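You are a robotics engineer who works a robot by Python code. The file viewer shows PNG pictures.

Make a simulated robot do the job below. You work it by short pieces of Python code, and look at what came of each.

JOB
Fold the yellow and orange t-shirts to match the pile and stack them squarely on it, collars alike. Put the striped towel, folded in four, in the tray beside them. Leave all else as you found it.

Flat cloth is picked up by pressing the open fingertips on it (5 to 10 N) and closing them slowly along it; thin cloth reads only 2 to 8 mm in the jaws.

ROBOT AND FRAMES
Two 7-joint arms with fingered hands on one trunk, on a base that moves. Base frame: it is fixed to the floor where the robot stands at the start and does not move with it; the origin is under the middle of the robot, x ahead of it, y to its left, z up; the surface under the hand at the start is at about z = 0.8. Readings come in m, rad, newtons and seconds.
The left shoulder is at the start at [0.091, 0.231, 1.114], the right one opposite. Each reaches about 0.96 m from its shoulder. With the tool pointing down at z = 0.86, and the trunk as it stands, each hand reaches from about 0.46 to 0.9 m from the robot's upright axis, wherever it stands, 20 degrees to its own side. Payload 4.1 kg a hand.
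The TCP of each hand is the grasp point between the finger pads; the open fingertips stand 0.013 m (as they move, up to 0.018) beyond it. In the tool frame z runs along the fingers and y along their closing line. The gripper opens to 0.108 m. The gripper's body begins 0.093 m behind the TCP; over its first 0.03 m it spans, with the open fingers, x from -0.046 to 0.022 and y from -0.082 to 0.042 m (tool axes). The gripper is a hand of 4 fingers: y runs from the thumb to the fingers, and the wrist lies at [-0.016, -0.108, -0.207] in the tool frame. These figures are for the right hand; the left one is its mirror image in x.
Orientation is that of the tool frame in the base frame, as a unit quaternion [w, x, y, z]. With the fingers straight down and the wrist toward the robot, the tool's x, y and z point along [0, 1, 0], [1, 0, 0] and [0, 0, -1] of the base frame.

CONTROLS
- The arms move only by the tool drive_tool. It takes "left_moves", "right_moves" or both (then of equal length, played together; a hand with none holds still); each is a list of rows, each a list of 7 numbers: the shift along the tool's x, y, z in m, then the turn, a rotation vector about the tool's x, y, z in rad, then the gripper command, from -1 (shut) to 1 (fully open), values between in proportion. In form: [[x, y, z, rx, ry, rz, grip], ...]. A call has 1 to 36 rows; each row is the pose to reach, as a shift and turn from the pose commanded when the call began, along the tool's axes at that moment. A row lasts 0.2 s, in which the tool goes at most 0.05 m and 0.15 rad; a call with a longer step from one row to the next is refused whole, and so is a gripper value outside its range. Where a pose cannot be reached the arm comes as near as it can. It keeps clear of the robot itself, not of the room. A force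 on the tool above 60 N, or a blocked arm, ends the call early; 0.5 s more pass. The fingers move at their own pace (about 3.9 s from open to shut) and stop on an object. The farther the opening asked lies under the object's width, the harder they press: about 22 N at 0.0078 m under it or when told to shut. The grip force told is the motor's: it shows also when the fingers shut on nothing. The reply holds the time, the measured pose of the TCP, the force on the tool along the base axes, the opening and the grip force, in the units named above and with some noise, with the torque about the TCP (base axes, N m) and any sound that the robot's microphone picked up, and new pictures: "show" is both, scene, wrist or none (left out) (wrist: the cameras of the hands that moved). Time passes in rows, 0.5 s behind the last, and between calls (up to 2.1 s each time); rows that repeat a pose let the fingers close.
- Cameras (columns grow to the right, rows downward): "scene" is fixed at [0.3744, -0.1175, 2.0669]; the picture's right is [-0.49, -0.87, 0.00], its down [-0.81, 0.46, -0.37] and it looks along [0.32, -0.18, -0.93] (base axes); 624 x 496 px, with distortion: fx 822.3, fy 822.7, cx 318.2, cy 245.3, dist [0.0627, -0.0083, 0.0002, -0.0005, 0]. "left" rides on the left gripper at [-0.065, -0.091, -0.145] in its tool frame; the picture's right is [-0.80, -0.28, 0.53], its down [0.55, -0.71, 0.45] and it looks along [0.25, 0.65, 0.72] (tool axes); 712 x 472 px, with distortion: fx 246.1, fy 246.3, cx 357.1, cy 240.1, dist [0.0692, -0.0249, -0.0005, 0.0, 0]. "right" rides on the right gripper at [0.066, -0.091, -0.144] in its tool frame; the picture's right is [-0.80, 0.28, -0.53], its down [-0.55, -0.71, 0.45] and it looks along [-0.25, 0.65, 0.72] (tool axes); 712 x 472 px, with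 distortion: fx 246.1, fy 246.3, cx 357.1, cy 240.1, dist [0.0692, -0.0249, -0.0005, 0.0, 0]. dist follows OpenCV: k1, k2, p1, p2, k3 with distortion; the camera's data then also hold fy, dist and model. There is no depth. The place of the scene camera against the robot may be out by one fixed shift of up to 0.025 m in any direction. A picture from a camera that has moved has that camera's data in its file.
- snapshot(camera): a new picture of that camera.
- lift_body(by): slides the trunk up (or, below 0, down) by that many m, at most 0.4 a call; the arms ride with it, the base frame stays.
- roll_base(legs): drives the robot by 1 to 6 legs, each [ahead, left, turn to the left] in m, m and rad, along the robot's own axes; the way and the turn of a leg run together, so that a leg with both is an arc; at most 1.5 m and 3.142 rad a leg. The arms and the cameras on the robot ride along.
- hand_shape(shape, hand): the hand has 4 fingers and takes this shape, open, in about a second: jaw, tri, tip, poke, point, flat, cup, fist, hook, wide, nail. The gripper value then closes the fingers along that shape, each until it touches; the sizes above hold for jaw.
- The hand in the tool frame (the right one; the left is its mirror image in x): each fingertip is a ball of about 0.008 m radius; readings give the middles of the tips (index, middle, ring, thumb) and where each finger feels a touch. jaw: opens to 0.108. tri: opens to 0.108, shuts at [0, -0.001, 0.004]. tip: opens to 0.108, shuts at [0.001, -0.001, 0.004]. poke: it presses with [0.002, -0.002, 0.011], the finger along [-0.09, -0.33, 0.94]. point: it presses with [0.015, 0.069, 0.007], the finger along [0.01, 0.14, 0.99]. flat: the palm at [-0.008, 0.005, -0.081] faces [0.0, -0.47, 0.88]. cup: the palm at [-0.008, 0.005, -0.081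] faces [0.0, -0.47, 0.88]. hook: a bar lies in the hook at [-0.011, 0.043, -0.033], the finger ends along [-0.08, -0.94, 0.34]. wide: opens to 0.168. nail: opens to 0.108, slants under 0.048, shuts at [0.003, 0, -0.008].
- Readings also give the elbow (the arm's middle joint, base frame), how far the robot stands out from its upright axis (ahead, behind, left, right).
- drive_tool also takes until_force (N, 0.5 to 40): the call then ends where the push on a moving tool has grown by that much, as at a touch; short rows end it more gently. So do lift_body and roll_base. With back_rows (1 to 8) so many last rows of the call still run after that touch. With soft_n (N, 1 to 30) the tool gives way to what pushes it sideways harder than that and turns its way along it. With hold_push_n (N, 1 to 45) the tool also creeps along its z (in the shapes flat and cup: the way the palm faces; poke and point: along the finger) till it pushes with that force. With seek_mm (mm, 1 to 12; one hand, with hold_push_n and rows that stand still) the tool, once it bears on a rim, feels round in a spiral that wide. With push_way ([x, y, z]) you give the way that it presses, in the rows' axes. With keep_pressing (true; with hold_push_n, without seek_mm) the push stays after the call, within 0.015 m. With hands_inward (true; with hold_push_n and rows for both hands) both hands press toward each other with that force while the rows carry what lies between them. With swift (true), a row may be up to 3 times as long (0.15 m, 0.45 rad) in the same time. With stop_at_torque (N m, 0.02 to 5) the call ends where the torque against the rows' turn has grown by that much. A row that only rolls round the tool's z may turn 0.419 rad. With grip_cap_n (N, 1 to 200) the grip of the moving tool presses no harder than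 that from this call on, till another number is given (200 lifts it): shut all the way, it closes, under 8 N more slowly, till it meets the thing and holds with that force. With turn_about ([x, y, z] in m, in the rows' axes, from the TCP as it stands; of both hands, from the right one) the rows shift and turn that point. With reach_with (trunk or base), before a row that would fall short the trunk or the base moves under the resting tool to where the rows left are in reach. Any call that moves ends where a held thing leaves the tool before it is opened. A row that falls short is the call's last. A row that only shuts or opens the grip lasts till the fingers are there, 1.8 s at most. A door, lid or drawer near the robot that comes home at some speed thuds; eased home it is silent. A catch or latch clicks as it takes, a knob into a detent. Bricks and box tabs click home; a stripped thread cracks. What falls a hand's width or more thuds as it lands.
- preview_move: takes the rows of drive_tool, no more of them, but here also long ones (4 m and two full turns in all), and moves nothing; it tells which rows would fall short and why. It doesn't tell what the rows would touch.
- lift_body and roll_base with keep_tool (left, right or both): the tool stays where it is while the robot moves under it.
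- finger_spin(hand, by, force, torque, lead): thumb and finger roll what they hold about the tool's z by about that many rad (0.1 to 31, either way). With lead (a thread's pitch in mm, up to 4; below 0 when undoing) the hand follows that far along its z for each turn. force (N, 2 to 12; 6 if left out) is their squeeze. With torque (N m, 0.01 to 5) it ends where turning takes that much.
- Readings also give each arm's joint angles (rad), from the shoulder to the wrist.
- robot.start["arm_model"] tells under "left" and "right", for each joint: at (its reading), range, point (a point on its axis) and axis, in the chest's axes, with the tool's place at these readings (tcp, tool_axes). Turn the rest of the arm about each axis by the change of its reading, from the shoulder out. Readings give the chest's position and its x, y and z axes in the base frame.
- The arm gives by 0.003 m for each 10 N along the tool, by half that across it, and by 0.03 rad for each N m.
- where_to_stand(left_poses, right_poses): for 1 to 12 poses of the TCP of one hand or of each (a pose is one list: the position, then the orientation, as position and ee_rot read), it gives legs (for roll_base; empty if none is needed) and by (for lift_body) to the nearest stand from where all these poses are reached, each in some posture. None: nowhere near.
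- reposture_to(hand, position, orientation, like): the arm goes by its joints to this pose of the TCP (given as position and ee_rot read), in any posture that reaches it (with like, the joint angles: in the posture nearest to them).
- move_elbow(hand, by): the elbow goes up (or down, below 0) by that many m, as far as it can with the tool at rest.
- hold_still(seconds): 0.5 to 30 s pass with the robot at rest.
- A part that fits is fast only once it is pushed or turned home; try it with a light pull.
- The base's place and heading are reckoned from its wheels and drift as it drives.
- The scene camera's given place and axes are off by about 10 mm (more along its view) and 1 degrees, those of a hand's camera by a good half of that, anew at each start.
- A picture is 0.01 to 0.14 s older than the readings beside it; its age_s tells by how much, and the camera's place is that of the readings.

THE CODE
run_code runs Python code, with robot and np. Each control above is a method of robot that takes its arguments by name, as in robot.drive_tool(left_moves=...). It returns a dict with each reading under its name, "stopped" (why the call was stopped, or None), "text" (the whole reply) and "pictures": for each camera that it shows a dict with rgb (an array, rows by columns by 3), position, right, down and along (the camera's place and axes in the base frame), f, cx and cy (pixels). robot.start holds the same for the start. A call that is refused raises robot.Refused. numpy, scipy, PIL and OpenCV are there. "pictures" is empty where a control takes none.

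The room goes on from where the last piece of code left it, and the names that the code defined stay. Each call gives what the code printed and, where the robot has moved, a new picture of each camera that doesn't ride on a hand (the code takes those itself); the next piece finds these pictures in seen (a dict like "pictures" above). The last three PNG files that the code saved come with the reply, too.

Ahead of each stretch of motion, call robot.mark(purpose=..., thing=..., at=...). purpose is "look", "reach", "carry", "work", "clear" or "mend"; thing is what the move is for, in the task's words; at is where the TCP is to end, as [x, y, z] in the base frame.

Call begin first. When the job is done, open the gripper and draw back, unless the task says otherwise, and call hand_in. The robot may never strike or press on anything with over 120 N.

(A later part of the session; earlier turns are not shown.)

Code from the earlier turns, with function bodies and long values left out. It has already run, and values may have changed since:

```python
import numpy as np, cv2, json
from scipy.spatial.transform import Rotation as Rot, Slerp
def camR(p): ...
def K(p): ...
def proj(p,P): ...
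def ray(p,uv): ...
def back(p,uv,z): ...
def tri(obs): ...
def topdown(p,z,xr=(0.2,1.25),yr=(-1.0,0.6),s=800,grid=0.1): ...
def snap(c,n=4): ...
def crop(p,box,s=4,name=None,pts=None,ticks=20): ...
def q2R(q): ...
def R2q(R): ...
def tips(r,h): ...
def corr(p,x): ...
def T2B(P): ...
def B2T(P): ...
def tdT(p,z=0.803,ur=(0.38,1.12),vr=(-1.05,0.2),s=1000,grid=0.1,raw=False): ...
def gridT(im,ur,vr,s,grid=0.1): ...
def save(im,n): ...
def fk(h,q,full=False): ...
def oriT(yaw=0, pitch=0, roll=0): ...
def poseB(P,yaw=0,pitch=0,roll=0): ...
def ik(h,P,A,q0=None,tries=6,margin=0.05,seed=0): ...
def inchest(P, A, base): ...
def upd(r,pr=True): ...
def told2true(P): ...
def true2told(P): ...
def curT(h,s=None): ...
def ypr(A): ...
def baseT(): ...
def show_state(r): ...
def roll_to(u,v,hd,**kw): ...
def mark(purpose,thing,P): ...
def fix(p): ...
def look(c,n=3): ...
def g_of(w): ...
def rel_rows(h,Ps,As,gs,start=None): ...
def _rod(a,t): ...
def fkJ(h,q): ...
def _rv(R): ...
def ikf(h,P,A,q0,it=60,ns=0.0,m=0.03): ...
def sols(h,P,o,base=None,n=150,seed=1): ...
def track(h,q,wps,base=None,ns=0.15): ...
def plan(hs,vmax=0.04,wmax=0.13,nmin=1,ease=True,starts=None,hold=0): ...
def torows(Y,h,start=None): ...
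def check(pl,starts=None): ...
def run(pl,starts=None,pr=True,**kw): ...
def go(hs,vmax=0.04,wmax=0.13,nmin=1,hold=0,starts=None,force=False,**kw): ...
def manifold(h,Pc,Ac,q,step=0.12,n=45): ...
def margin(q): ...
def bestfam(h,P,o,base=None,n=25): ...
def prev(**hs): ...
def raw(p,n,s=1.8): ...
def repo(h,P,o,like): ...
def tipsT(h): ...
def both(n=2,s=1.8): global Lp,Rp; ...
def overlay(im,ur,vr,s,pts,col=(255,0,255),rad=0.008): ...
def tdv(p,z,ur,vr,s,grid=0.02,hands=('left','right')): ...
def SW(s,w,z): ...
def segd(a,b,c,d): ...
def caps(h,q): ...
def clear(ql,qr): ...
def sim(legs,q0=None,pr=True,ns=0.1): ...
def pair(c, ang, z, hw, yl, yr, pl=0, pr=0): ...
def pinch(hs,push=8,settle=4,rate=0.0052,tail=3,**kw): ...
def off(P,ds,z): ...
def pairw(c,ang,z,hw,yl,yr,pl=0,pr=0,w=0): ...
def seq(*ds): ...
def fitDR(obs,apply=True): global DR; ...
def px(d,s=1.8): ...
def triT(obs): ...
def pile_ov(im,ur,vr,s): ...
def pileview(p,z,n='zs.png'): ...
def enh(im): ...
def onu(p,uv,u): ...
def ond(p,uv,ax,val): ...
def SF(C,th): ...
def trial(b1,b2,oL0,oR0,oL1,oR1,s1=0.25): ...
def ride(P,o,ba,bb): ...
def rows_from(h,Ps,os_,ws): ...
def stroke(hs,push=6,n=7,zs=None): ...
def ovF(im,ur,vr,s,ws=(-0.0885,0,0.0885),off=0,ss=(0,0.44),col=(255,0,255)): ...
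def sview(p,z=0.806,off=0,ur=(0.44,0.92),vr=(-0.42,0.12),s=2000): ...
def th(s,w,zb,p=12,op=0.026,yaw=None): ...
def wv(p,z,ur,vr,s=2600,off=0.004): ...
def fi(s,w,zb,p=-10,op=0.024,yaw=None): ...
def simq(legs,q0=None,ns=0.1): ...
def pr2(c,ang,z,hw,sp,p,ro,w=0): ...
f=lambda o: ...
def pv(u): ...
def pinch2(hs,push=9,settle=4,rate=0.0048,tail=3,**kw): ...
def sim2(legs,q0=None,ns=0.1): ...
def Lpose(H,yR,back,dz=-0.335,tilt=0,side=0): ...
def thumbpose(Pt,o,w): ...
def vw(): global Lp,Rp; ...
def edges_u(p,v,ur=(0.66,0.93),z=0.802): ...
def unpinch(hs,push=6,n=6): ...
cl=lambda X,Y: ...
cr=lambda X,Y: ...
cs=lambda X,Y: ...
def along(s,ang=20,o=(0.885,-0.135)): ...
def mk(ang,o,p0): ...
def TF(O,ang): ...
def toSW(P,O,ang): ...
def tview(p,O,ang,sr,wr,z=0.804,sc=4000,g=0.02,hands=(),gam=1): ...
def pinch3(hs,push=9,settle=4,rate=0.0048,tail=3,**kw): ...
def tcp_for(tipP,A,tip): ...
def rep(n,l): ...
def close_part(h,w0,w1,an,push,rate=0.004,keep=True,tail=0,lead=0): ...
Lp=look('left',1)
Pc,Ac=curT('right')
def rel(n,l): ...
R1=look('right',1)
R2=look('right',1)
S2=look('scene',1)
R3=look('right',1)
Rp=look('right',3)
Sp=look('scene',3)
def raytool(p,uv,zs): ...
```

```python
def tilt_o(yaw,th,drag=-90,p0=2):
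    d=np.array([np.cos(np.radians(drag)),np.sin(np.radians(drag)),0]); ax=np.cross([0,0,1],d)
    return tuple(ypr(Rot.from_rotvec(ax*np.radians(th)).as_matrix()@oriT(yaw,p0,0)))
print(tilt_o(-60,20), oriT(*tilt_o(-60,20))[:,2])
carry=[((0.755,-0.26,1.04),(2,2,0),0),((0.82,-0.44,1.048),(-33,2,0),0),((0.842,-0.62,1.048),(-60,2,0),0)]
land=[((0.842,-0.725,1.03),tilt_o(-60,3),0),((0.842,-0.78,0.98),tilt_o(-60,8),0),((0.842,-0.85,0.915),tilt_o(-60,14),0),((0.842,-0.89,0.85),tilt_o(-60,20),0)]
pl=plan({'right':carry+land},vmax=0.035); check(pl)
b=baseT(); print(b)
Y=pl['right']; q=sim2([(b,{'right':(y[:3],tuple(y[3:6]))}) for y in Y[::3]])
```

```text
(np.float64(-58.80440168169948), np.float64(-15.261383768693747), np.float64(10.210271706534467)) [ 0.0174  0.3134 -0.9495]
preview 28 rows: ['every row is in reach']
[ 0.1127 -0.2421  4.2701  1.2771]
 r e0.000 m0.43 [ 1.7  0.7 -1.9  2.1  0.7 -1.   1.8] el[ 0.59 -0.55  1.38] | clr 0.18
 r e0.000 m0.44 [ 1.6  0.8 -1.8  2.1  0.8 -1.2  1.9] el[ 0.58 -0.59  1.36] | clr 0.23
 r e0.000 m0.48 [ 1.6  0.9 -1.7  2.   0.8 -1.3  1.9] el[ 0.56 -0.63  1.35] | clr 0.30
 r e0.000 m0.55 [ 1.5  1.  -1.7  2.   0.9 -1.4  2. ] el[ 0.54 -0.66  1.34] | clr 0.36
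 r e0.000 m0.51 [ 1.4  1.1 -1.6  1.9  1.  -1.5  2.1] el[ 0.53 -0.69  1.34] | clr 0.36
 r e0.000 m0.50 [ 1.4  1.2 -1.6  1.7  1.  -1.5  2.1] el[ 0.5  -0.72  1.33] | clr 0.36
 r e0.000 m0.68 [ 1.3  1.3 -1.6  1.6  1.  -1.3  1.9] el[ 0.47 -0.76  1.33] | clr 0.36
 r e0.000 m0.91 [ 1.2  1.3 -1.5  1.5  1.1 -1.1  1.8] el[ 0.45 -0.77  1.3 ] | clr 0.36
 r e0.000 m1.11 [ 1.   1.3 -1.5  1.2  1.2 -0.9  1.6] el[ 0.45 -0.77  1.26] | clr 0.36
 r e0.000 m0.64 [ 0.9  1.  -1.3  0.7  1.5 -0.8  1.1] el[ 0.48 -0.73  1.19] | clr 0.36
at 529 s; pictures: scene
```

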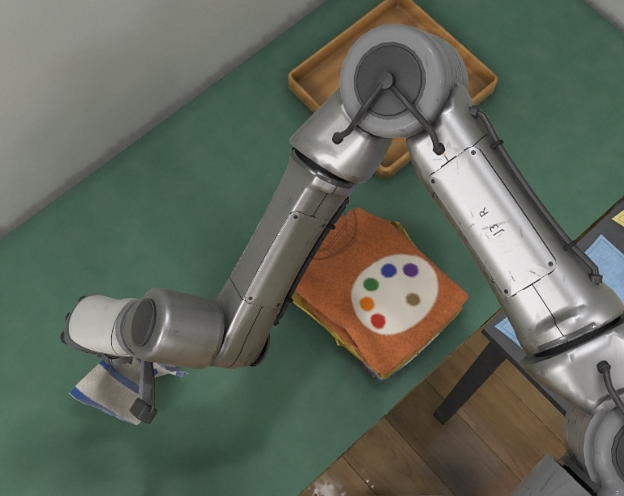

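```python
mark('carry','striped towel (into the tray)',(0.842,-0.885,0.845))
pl=plan({'right':carry},vmax=0.026,wmax=0.085,hold=2)
if check(pl): r=run(pl)
Sp=look('scene',1); Rp=look('right',1); raw(Rp,'zr.png',1.8); raw(Sp,'zs.png',2)
```

```text
preview 25 rows: ['every row is in reach']
t 535.2 stopped: None | base [ 0.113 -0.242  4.155  1.276]
 left  P [0.6605 0.1401 0.9676] ypr [14.9  9.5 -0.2] F [-0.1 -0.1  0.9] w 0.0495 gf 0.0 q [ 0.28  1.06 -0.59  2.27  0.28 -1.35  1.21] elb [0.25 0.33 1.09]
 right P [ 0.8414 -0.6198  1.0461] ypr [-59.9   1.9   0.2] F [-0.3 -0.2  0.6] w 0.0 gf 22.1 q [ 1.7   1.16 -2.04  1.78  1.14 -1.29  2.21] elb [ 0.51 -0.7   1.4 ]
  > left_mean force: [-0.13, -0.05, 0.92]
  > right_mean force: [-1.09, -0.77, 1.55]
  > right joints allow a turn about the tool's z of: [1.745, -1.396]
  > stops so far: 1
at 535 s; pictures: scene, zr.png, zs.png
```

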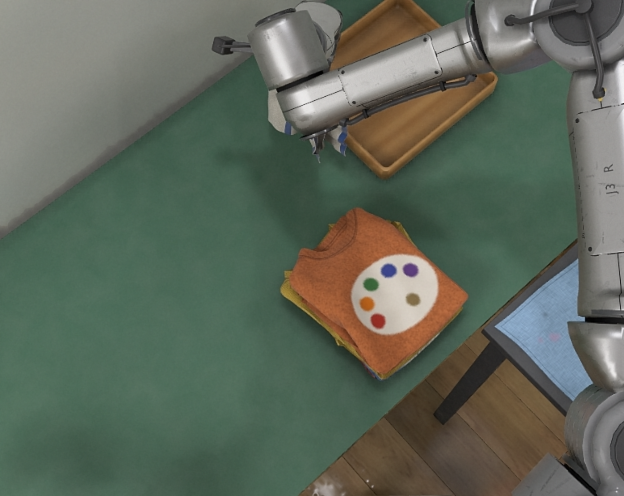

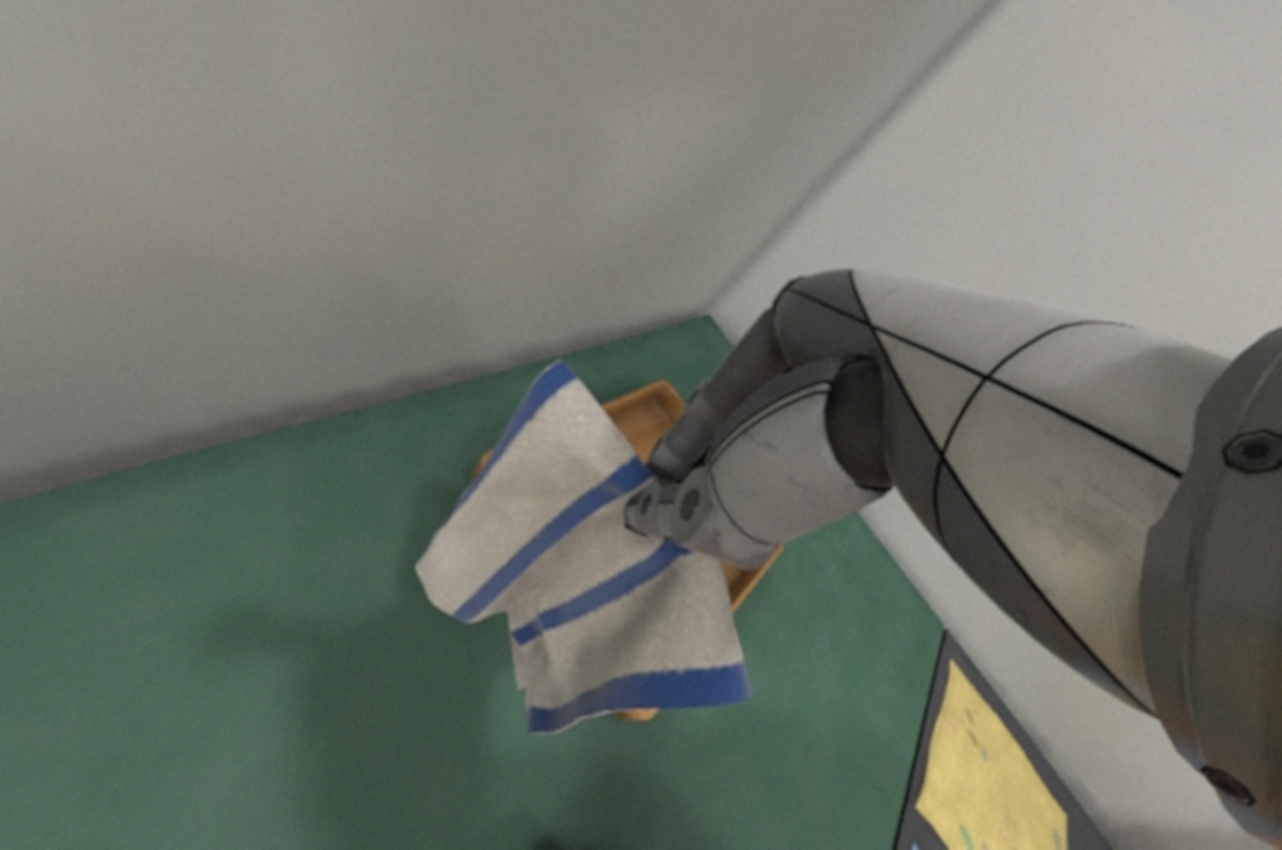

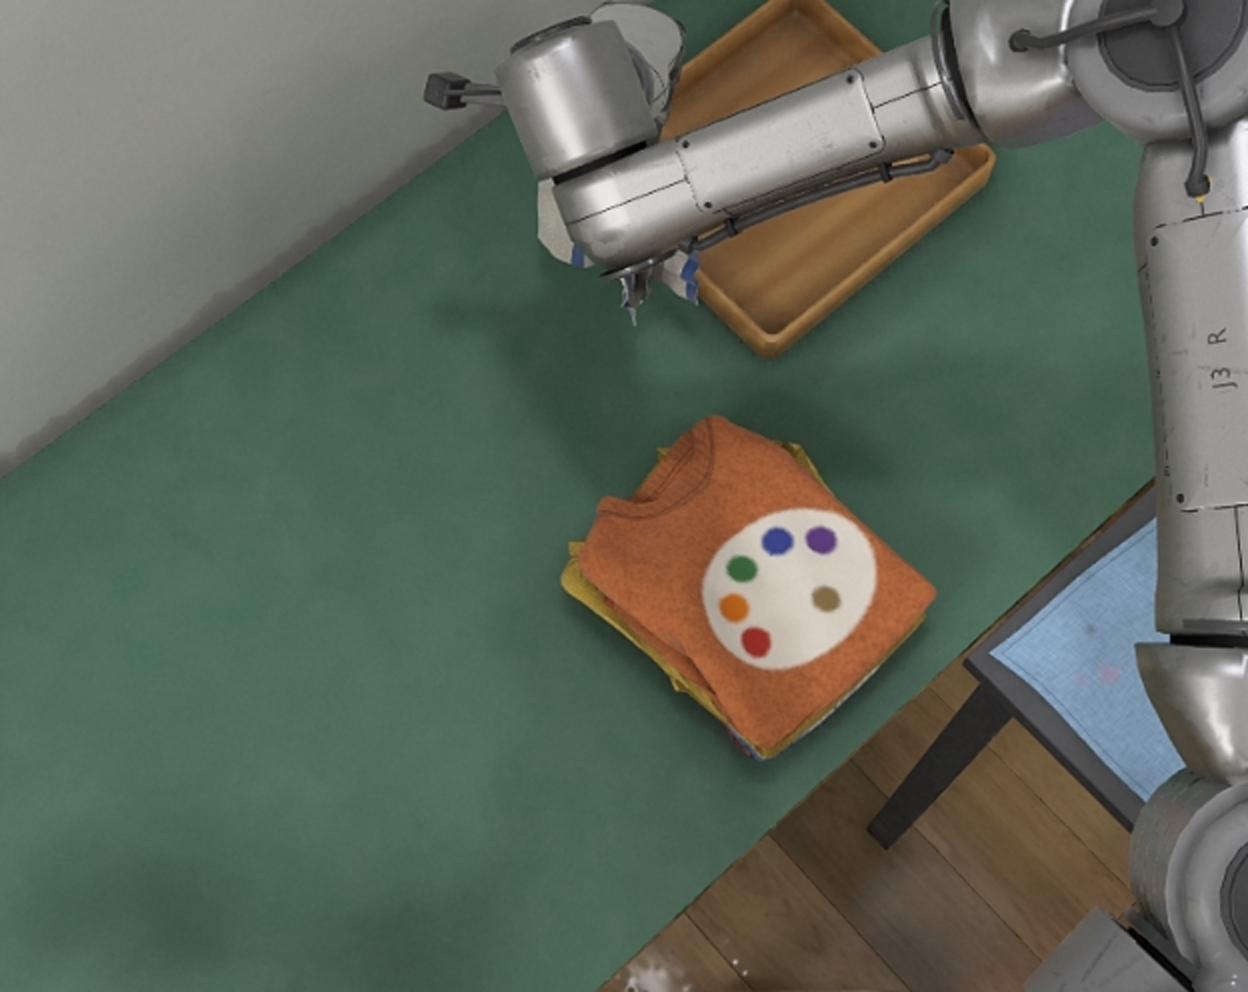

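```python
for i in range(3): look('scene',1)
Rp=look('right',2); Sp=look('scene',3); Lp=look('left',2)
crop(Rp,(200,190,450,420),4.5,'zr.png'); crop(Sp,(250,70,370,180),9,'zs.png'); raw(Lp,'zl.png',1.5)
```

```text
at 537 s; pictures: zr.png, zs.png, zl.png
```

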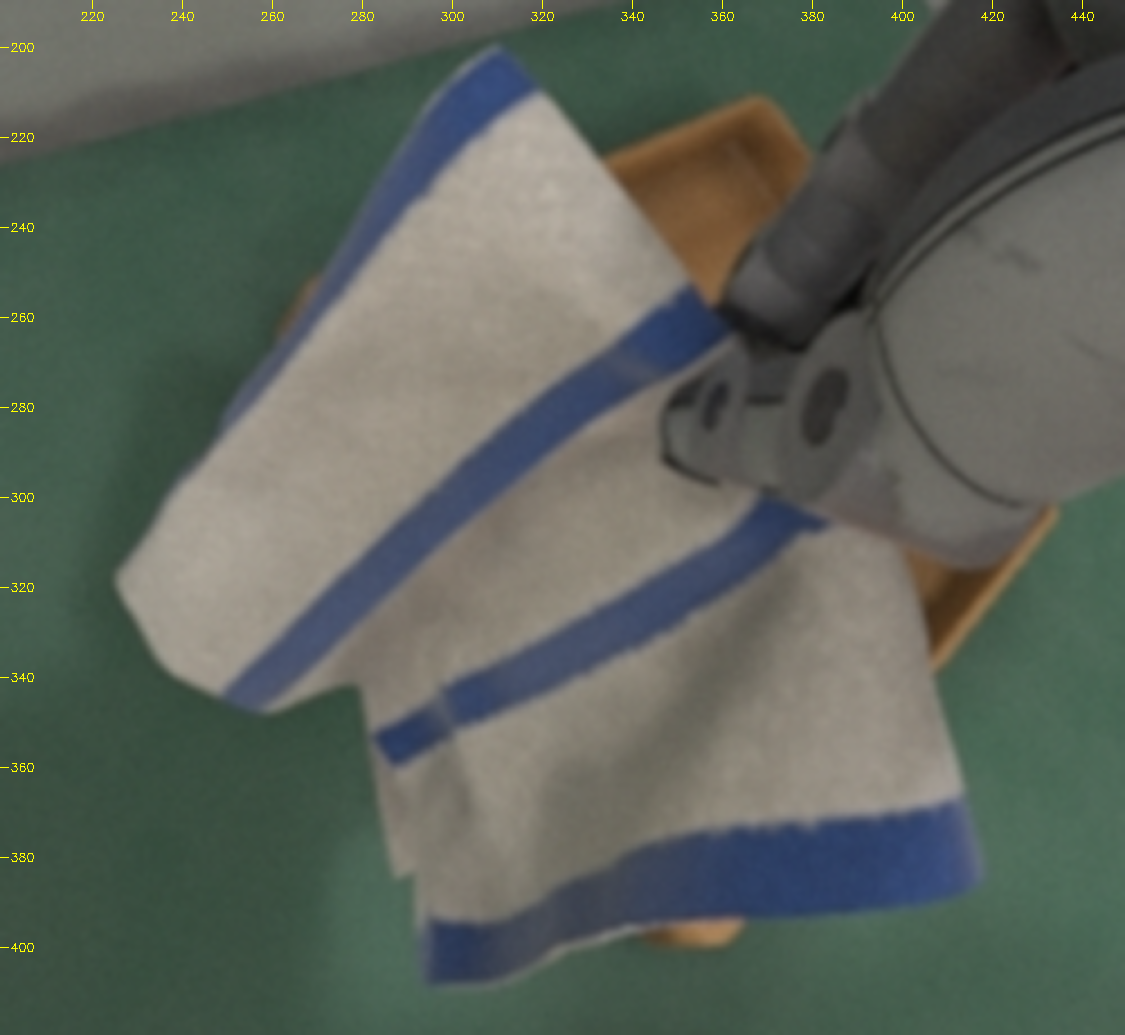

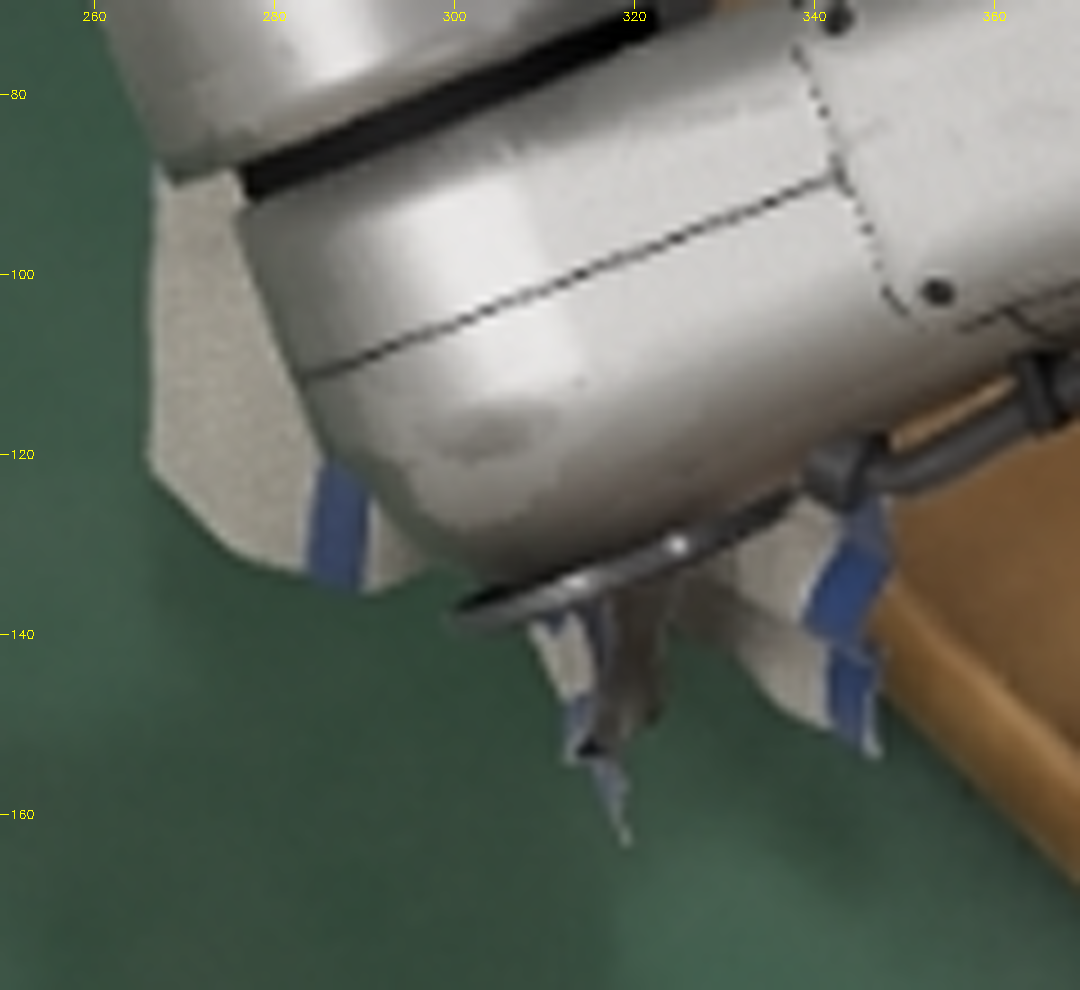

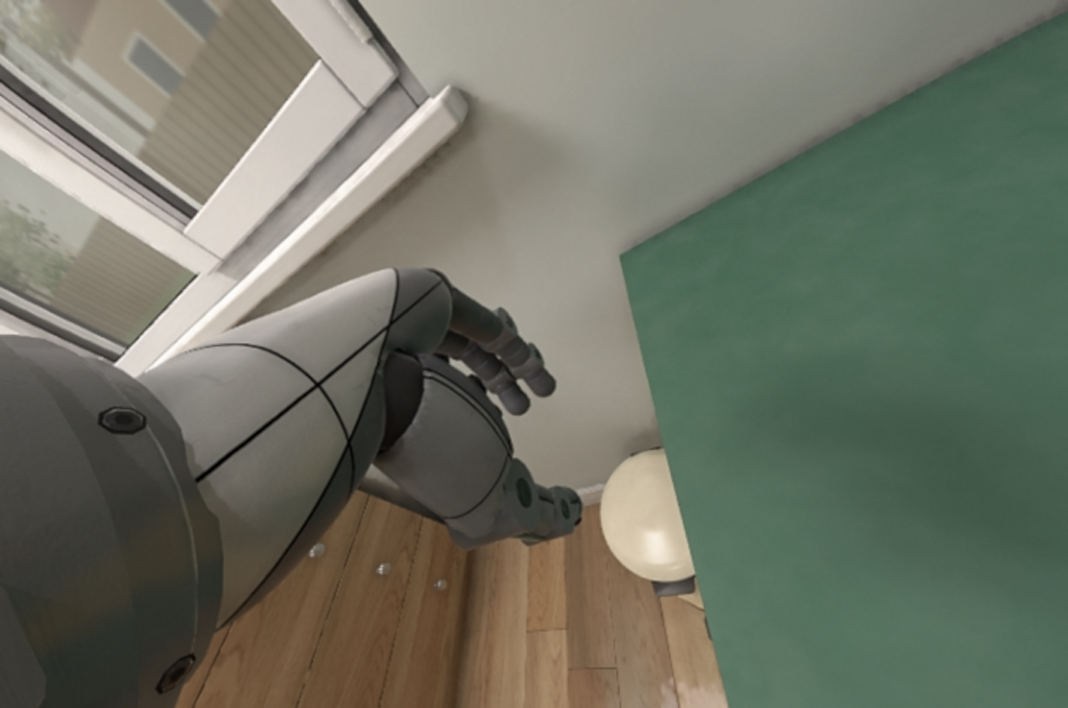

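```python
Pc,Ac=curT('right')
def rel2(n,l):
    P,res=triT(l); print(n,P,'d',np.round(P-Pc,3),res); return P
rel2('near fold-side bottom',[(Rp,(225,318.5)),(Sp,(266,121))])
rel2('stripe3 end',[(Rp,(252,345.5)),(Sp,(286.5,134.5))])
rel2('near hem corner a',[(Rp,(294.5,408)),(Sp,(313,154))])
rel2('lower corner',[(Rp,(287.5,384.5)),(Sp,(319.3,163.5))])
for z in (0.85,0.86,0.87): print('far hem corner',ond(Sp,(347,153.5),2,z))
for z in (1.045,): print('top fold',ond(Rp,(310,200),2,z),'top hem',ond(Rp,(418,385),2,z-0.008))
print('tray far-right rim corner',ond(Rp,(369,211),2,0.835),'near-right',ond(Rp,(435,304),2,0.835),'near-left',ond(Rp,(358,399),2,0.835))
```

```text
near fold-side bottom [ 0.8904 -0.5737  0.8761] d [ 0.049  0.046 -0.17 ] [0.0009 0.0009]
stripe3 end [ 0.8499 -0.5828  0.8756] d [ 0.009  0.037 -0.17 ] [0.0011 0.0011]
near hem corner a [ 0.7798 -0.5776  0.9146] d [-0.062  0.042 -0.131] [0.0006 0.0006]
lower corner [ 0.7881 -0.6012  0.8435] d [-0.053  0.019 -0.203] [0.0033 0.0033]
far hem corner [ 0.7691 -0.6415  0.85  ]
far hem corner [ 0.7654 -0.6377  0.86  ]
far hem corner [ 0.7618 -0.6339  0.87  ]
top fold [ 0.9149 -0.6227  1.045 ] top hem [ 0.7612 -0.6169  1.037 ]
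tray far-right rim corner [ 0.9538 -0.9374  0.835 ] near-right [ 0.7047 -0.9368  0.835 ] near-left [ 0.7073 -0.6754  0.835 ]
at 537 s; pictures: none, as the robot has not moved
```

```python
rel2('near hem corner b',[(Rp,(294.5,408)),(Sp,(319.3,163.5))])
rel2('lower corner b',[(Rp,(287.5,384.5)),(Sp,(322.5,149.5))])
rel2('lower corner c',[(Rp,(287.5,384.5)),(Sp,(313,154))])
```

```text
near hem corner b [ 0.7726 -0.5854  0.8843] d [-0.069  0.034 -0.162] [0.0016 0.0016]
lower corner b [ 0.7919 -0.6018  0.8732] d [-0.049  0.018 -0.173] [0.0059 0.0059]
lower corner c [ 0.794  -0.5916  0.8789] d [-0.047  0.028 -0.167] [0.0022 0.0022]
at 537 s; pictures: none, as the robot has not moved
```

```python
U=0.840
land1=[((U,-0.680,1.032),tilt_o(-60,2),0),((U,-0.716,0.997),tilt_o(-60,4),0),((U,-0.765,0.975),tilt_o(-60,7),0),((U,-0.825,0.932),tilt_o(-60,11),0)]
pl=plan({'right':land1},vmax=0.016,hold=1)
if check(pl): r=run(pl)
Sp=look('scene',2); Rp=look('right',2); raw(Rp,'zr.png',1.8); crop(Sp,(270,0,510,190),5,'zs.png')
```

```text
preview 18 rows: ['every row is in reach']
t 541.7 stopped: None | base [ 0.113 -0.242  4.155  1.275]
 left  P [0.6605 0.1396 0.9678] ypr [14.9  9.5 -0.2] F [-0.3  0.7  0.5] w 0.0495 gf 0.1 q [ 0.28  1.06 -0.59  2.27  0.28 -1.35  1.21] elb [0.25 0.33 1.09]
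 right P [ 0.8395 -0.8265  0.9318] ypr [-59.7  -7.3   5.5] F [-0.2  0.2  0.5] w 0.0 gf 21.9 q [ 1.4   1.28 -2.07  1.36  1.25 -0.73  1.83] elb [ 0.47 -0.76  1.33]
  > right joints allow a turn about the tool's z of: [1.047, -0.698]
  > stops so far: 1
at 542 s; pictures: scene, zr.png, zs.png
```

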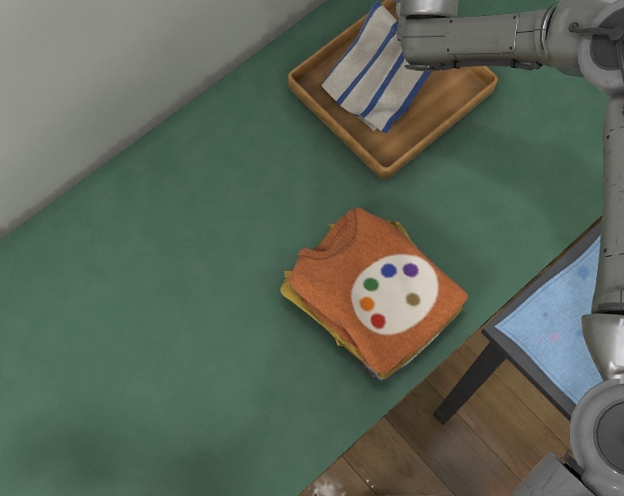

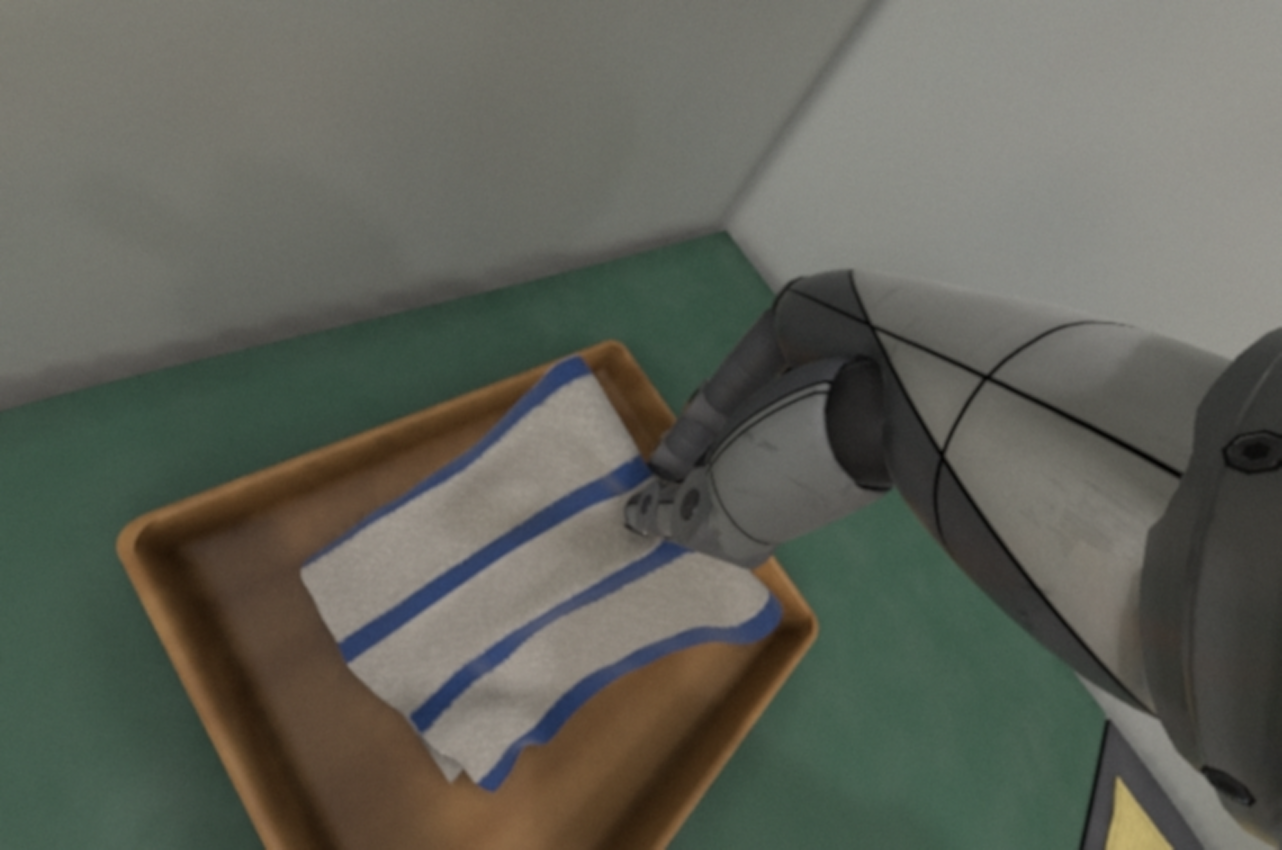

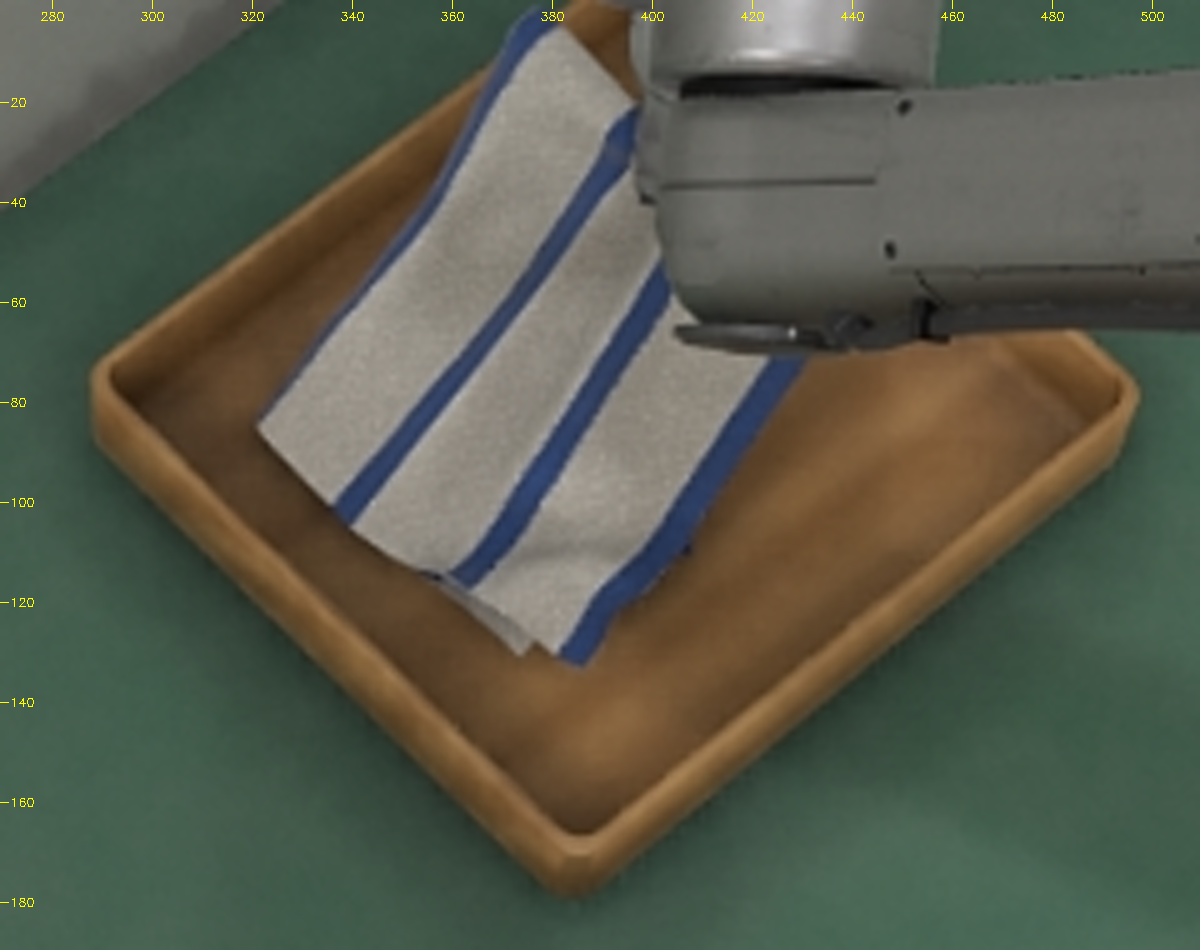

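```python
Rp=look('right',4); Sp=look('scene',6)
crop(Rp,(150,280,400,460),4.5,'zr.png'); crop(Sp,(310,50,450,150),8,'zs.png')
Pc,Ac=curT('right')
rel2('top fold-side end',[(Rp,(167,317)),(Sp,(321,85))])
rel2('stripe3 end',[(Rp,(190.5,362)),(Sp,(338,102.5))])
rel2('stripe2 end',[(Rp,(232,402)),(Sp,(362,116))])
rel2('hem corner',[(Rp,(273,439)),(Sp,(386.5,132.5))])
rel2('2nd layer corner',[(Rp,(251,435)),(Sp,(374,130.5))])
print('dark tip',ond(Sp,(407.5,109.5),2,0.81))
```

```text
top fold-side end [ 0.9107 -0.7127  0.8117] d [ 0.071  0.114 -0.12 ] [0.0014 0.0014]
stripe3 end [ 0.8659 -0.7119  0.8109] d [ 0.026  0.115 -0.121] [0.001 0.001]
stripe2 end [ 0.8179 -0.7235  0.8142] d [-0.022  0.103 -0.118] [0.0007 0.0007]
hem corner [ 0.77   -0.7363  0.8059] d [-0.07   0.09  -0.126] [0.0002 0.0002]
2nd layer corner [ 0.786  -0.7234  0.8068] d [-0.054  0.103 -0.125] [0.0013 0.0013]
dark tip [ 0.7773 -0.7922  0.81  ]
at 542 s; pictures: zr.png, zs.png
```

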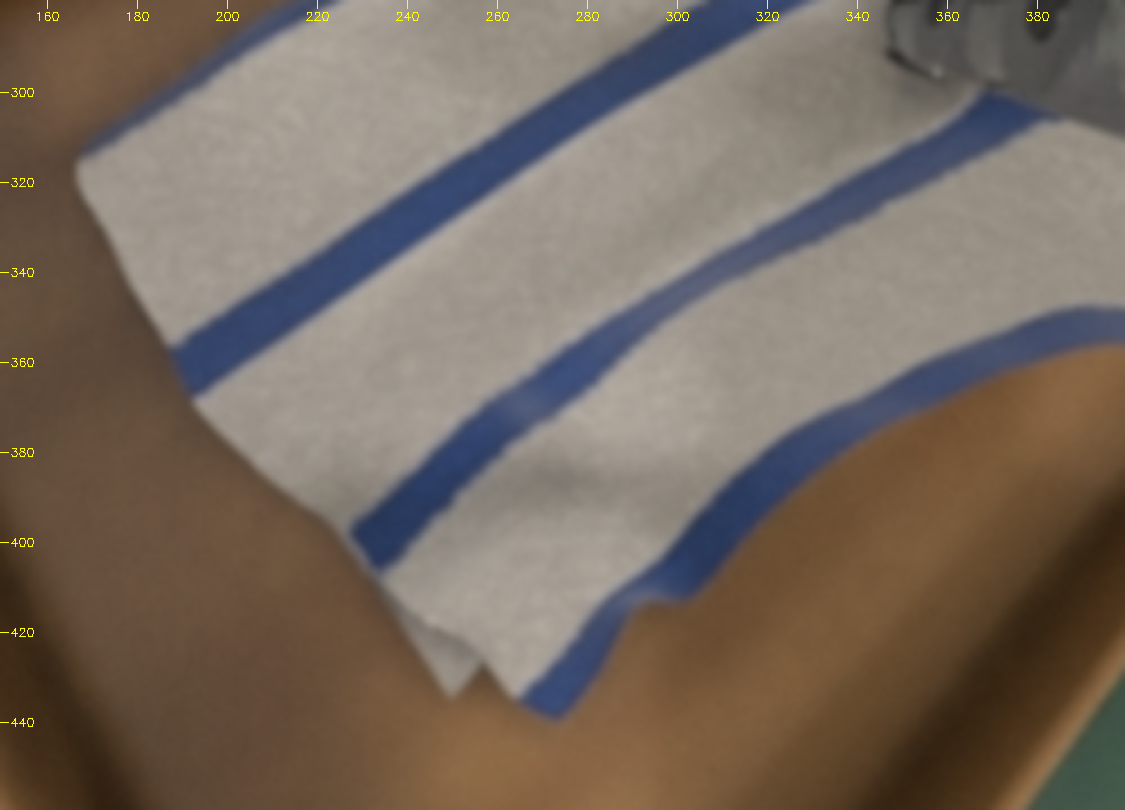

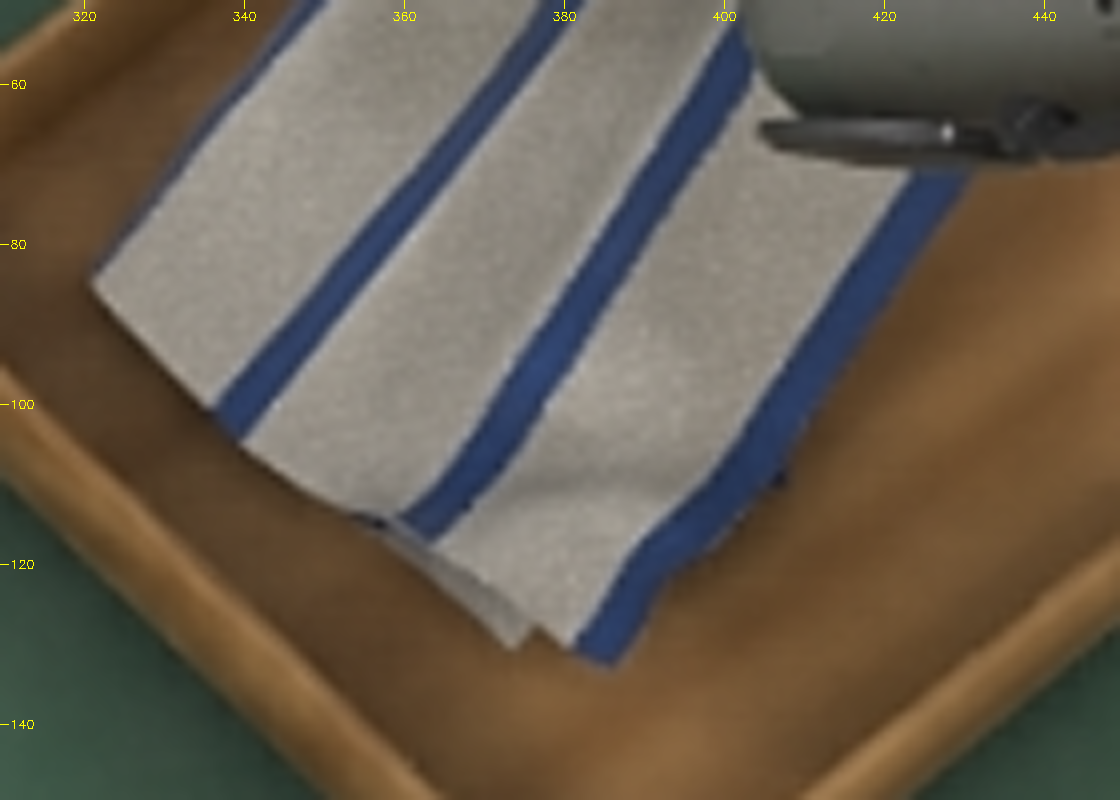

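```python
land2=[((U-0.002,-0.872,0.895),tilt_o(-60,13),0),((U-0.003,-0.893,0.850),tilt_o(-60,15),0)]
pl=plan({'right':land2},vmax=0.014,hold=1)
if check(pl): r=run(pl)
Sp=look('scene',4); Rp=look('right',3); raw(Rp,'zr.png',1.8); crop(Sp,(290,0,510,180),5.5,'zs.png')
```

```text
preview 10 rows: ['every row is in reach']
t 545.0 stopped: None | base [ 0.113 -0.242  4.27   1.276]
 left  P [0.6604 0.1395 0.9679] ypr [14.9  9.5 -0.2] F [-0.4  0.8  0.3] w 0.0495 gf 0.0 q [ 0.28  1.06 -0.59  2.27  0.28 -1.35  1.21] elb [0.25 0.33 1.09]
 right P [ 0.8363 -0.891   0.85  ] ypr [-59.5 -11.4   7.4] F [-1.9 -0.1  0.6] w 0.0 gf 22.1 q [ 1.16  1.13 -1.96  0.94  1.62 -0.56  1.41] elb [ 0.49 -0.74  1.25]
  > right joints allow a turn about the tool's z of: [0.349, -0.349]
  > stops so far: 1
at 545 s; pictures: scene, zr.png, zs.png
```

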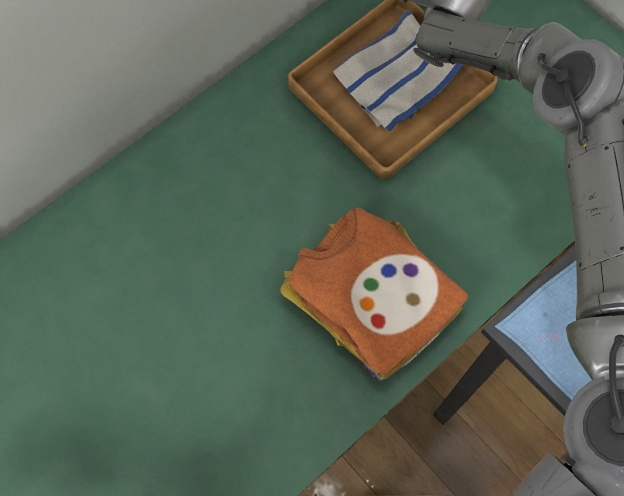

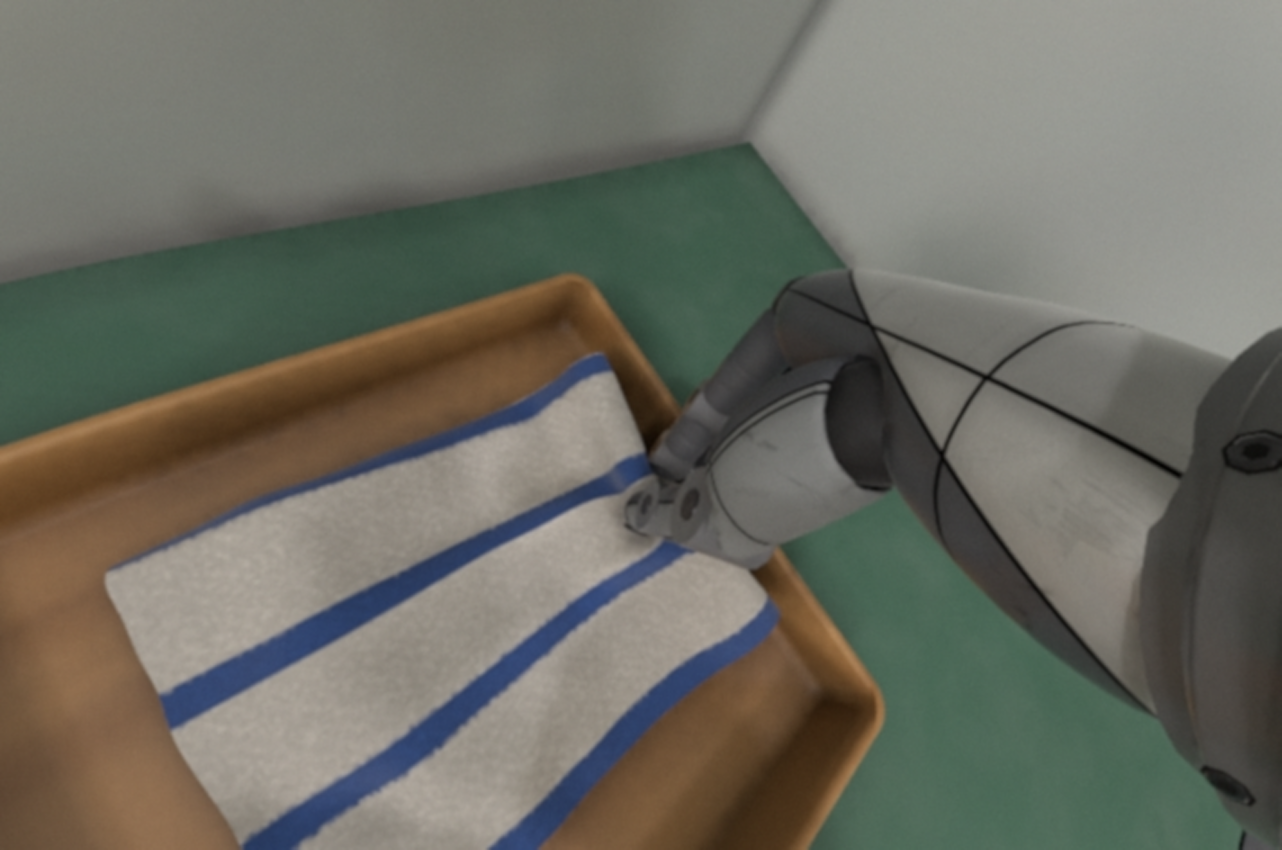

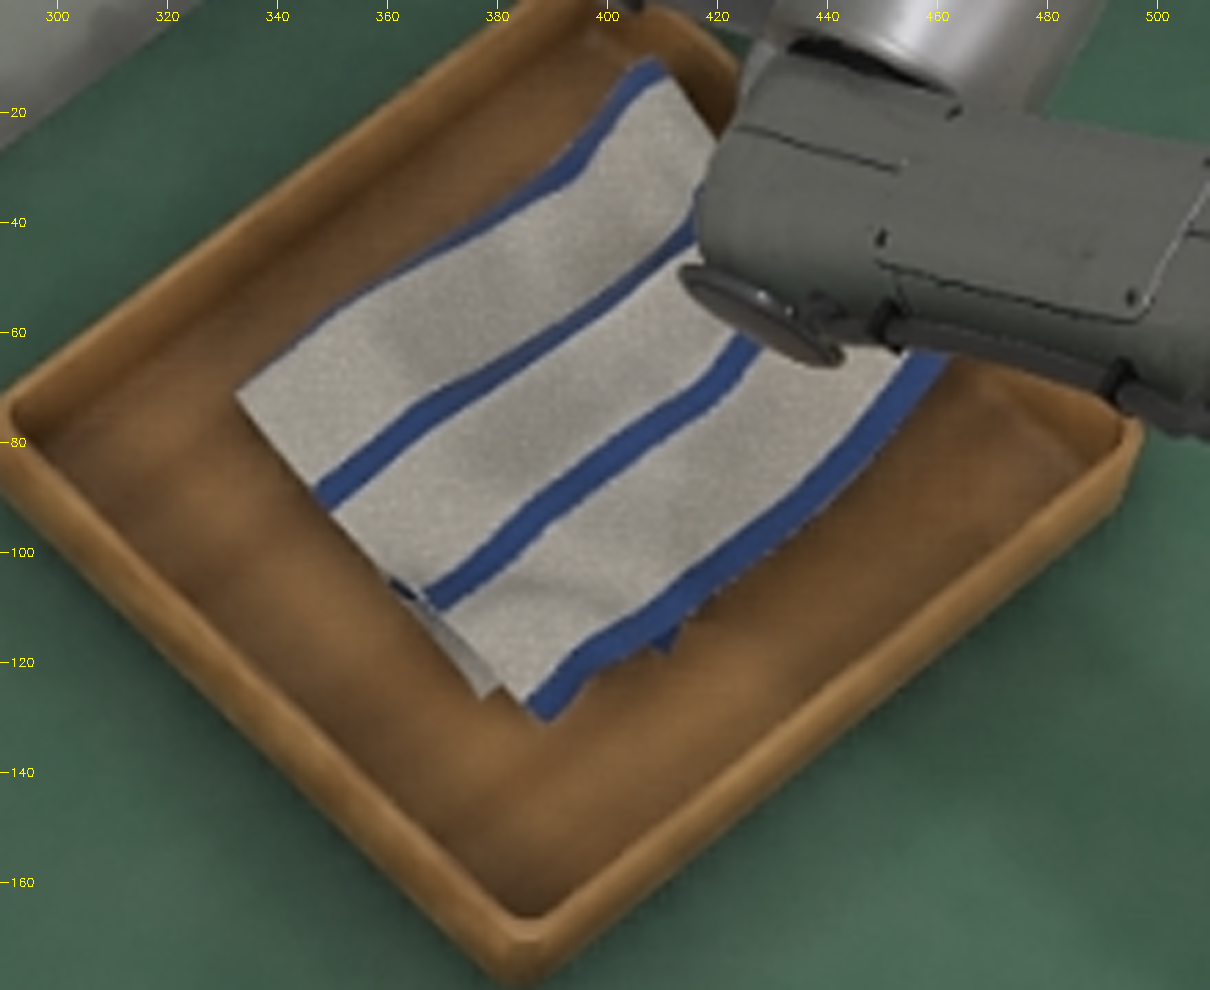

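```python
Sp=look('scene',6)
im=tdT(Sp,0.812,(0.69,0.97),(-0.95,-0.66),3600,0.02); save(im,'zs.png')
crop(R3,(270,350,400,420),8,'zr.png'); crop(S2,(145,350,205,390),16,'zl.png')
P,res=triT([(R3,(325.5,405)),(S2,(188.3,373))]); print('far hem corner in first hang',P,res,'depth',1.0147-P[2])
P,res=triT([(R3,(283.5,403)),(S2,(182,376.3))]); print('near hem corner in first hang',P,res,'depth',1.0147-P[2])
```

```text
far hem corner in first hang [ 0.6308 -0.2147  0.9798] [0.0104 0.0104] depth 0.03489999999999993
near hem corner in first hang [ 0.6453 -0.2113  0.8945] [0.0006 0.0006] depth 0.12019999999999997
at 545 s; pictures: zs.png, zr.png, zl.png
```

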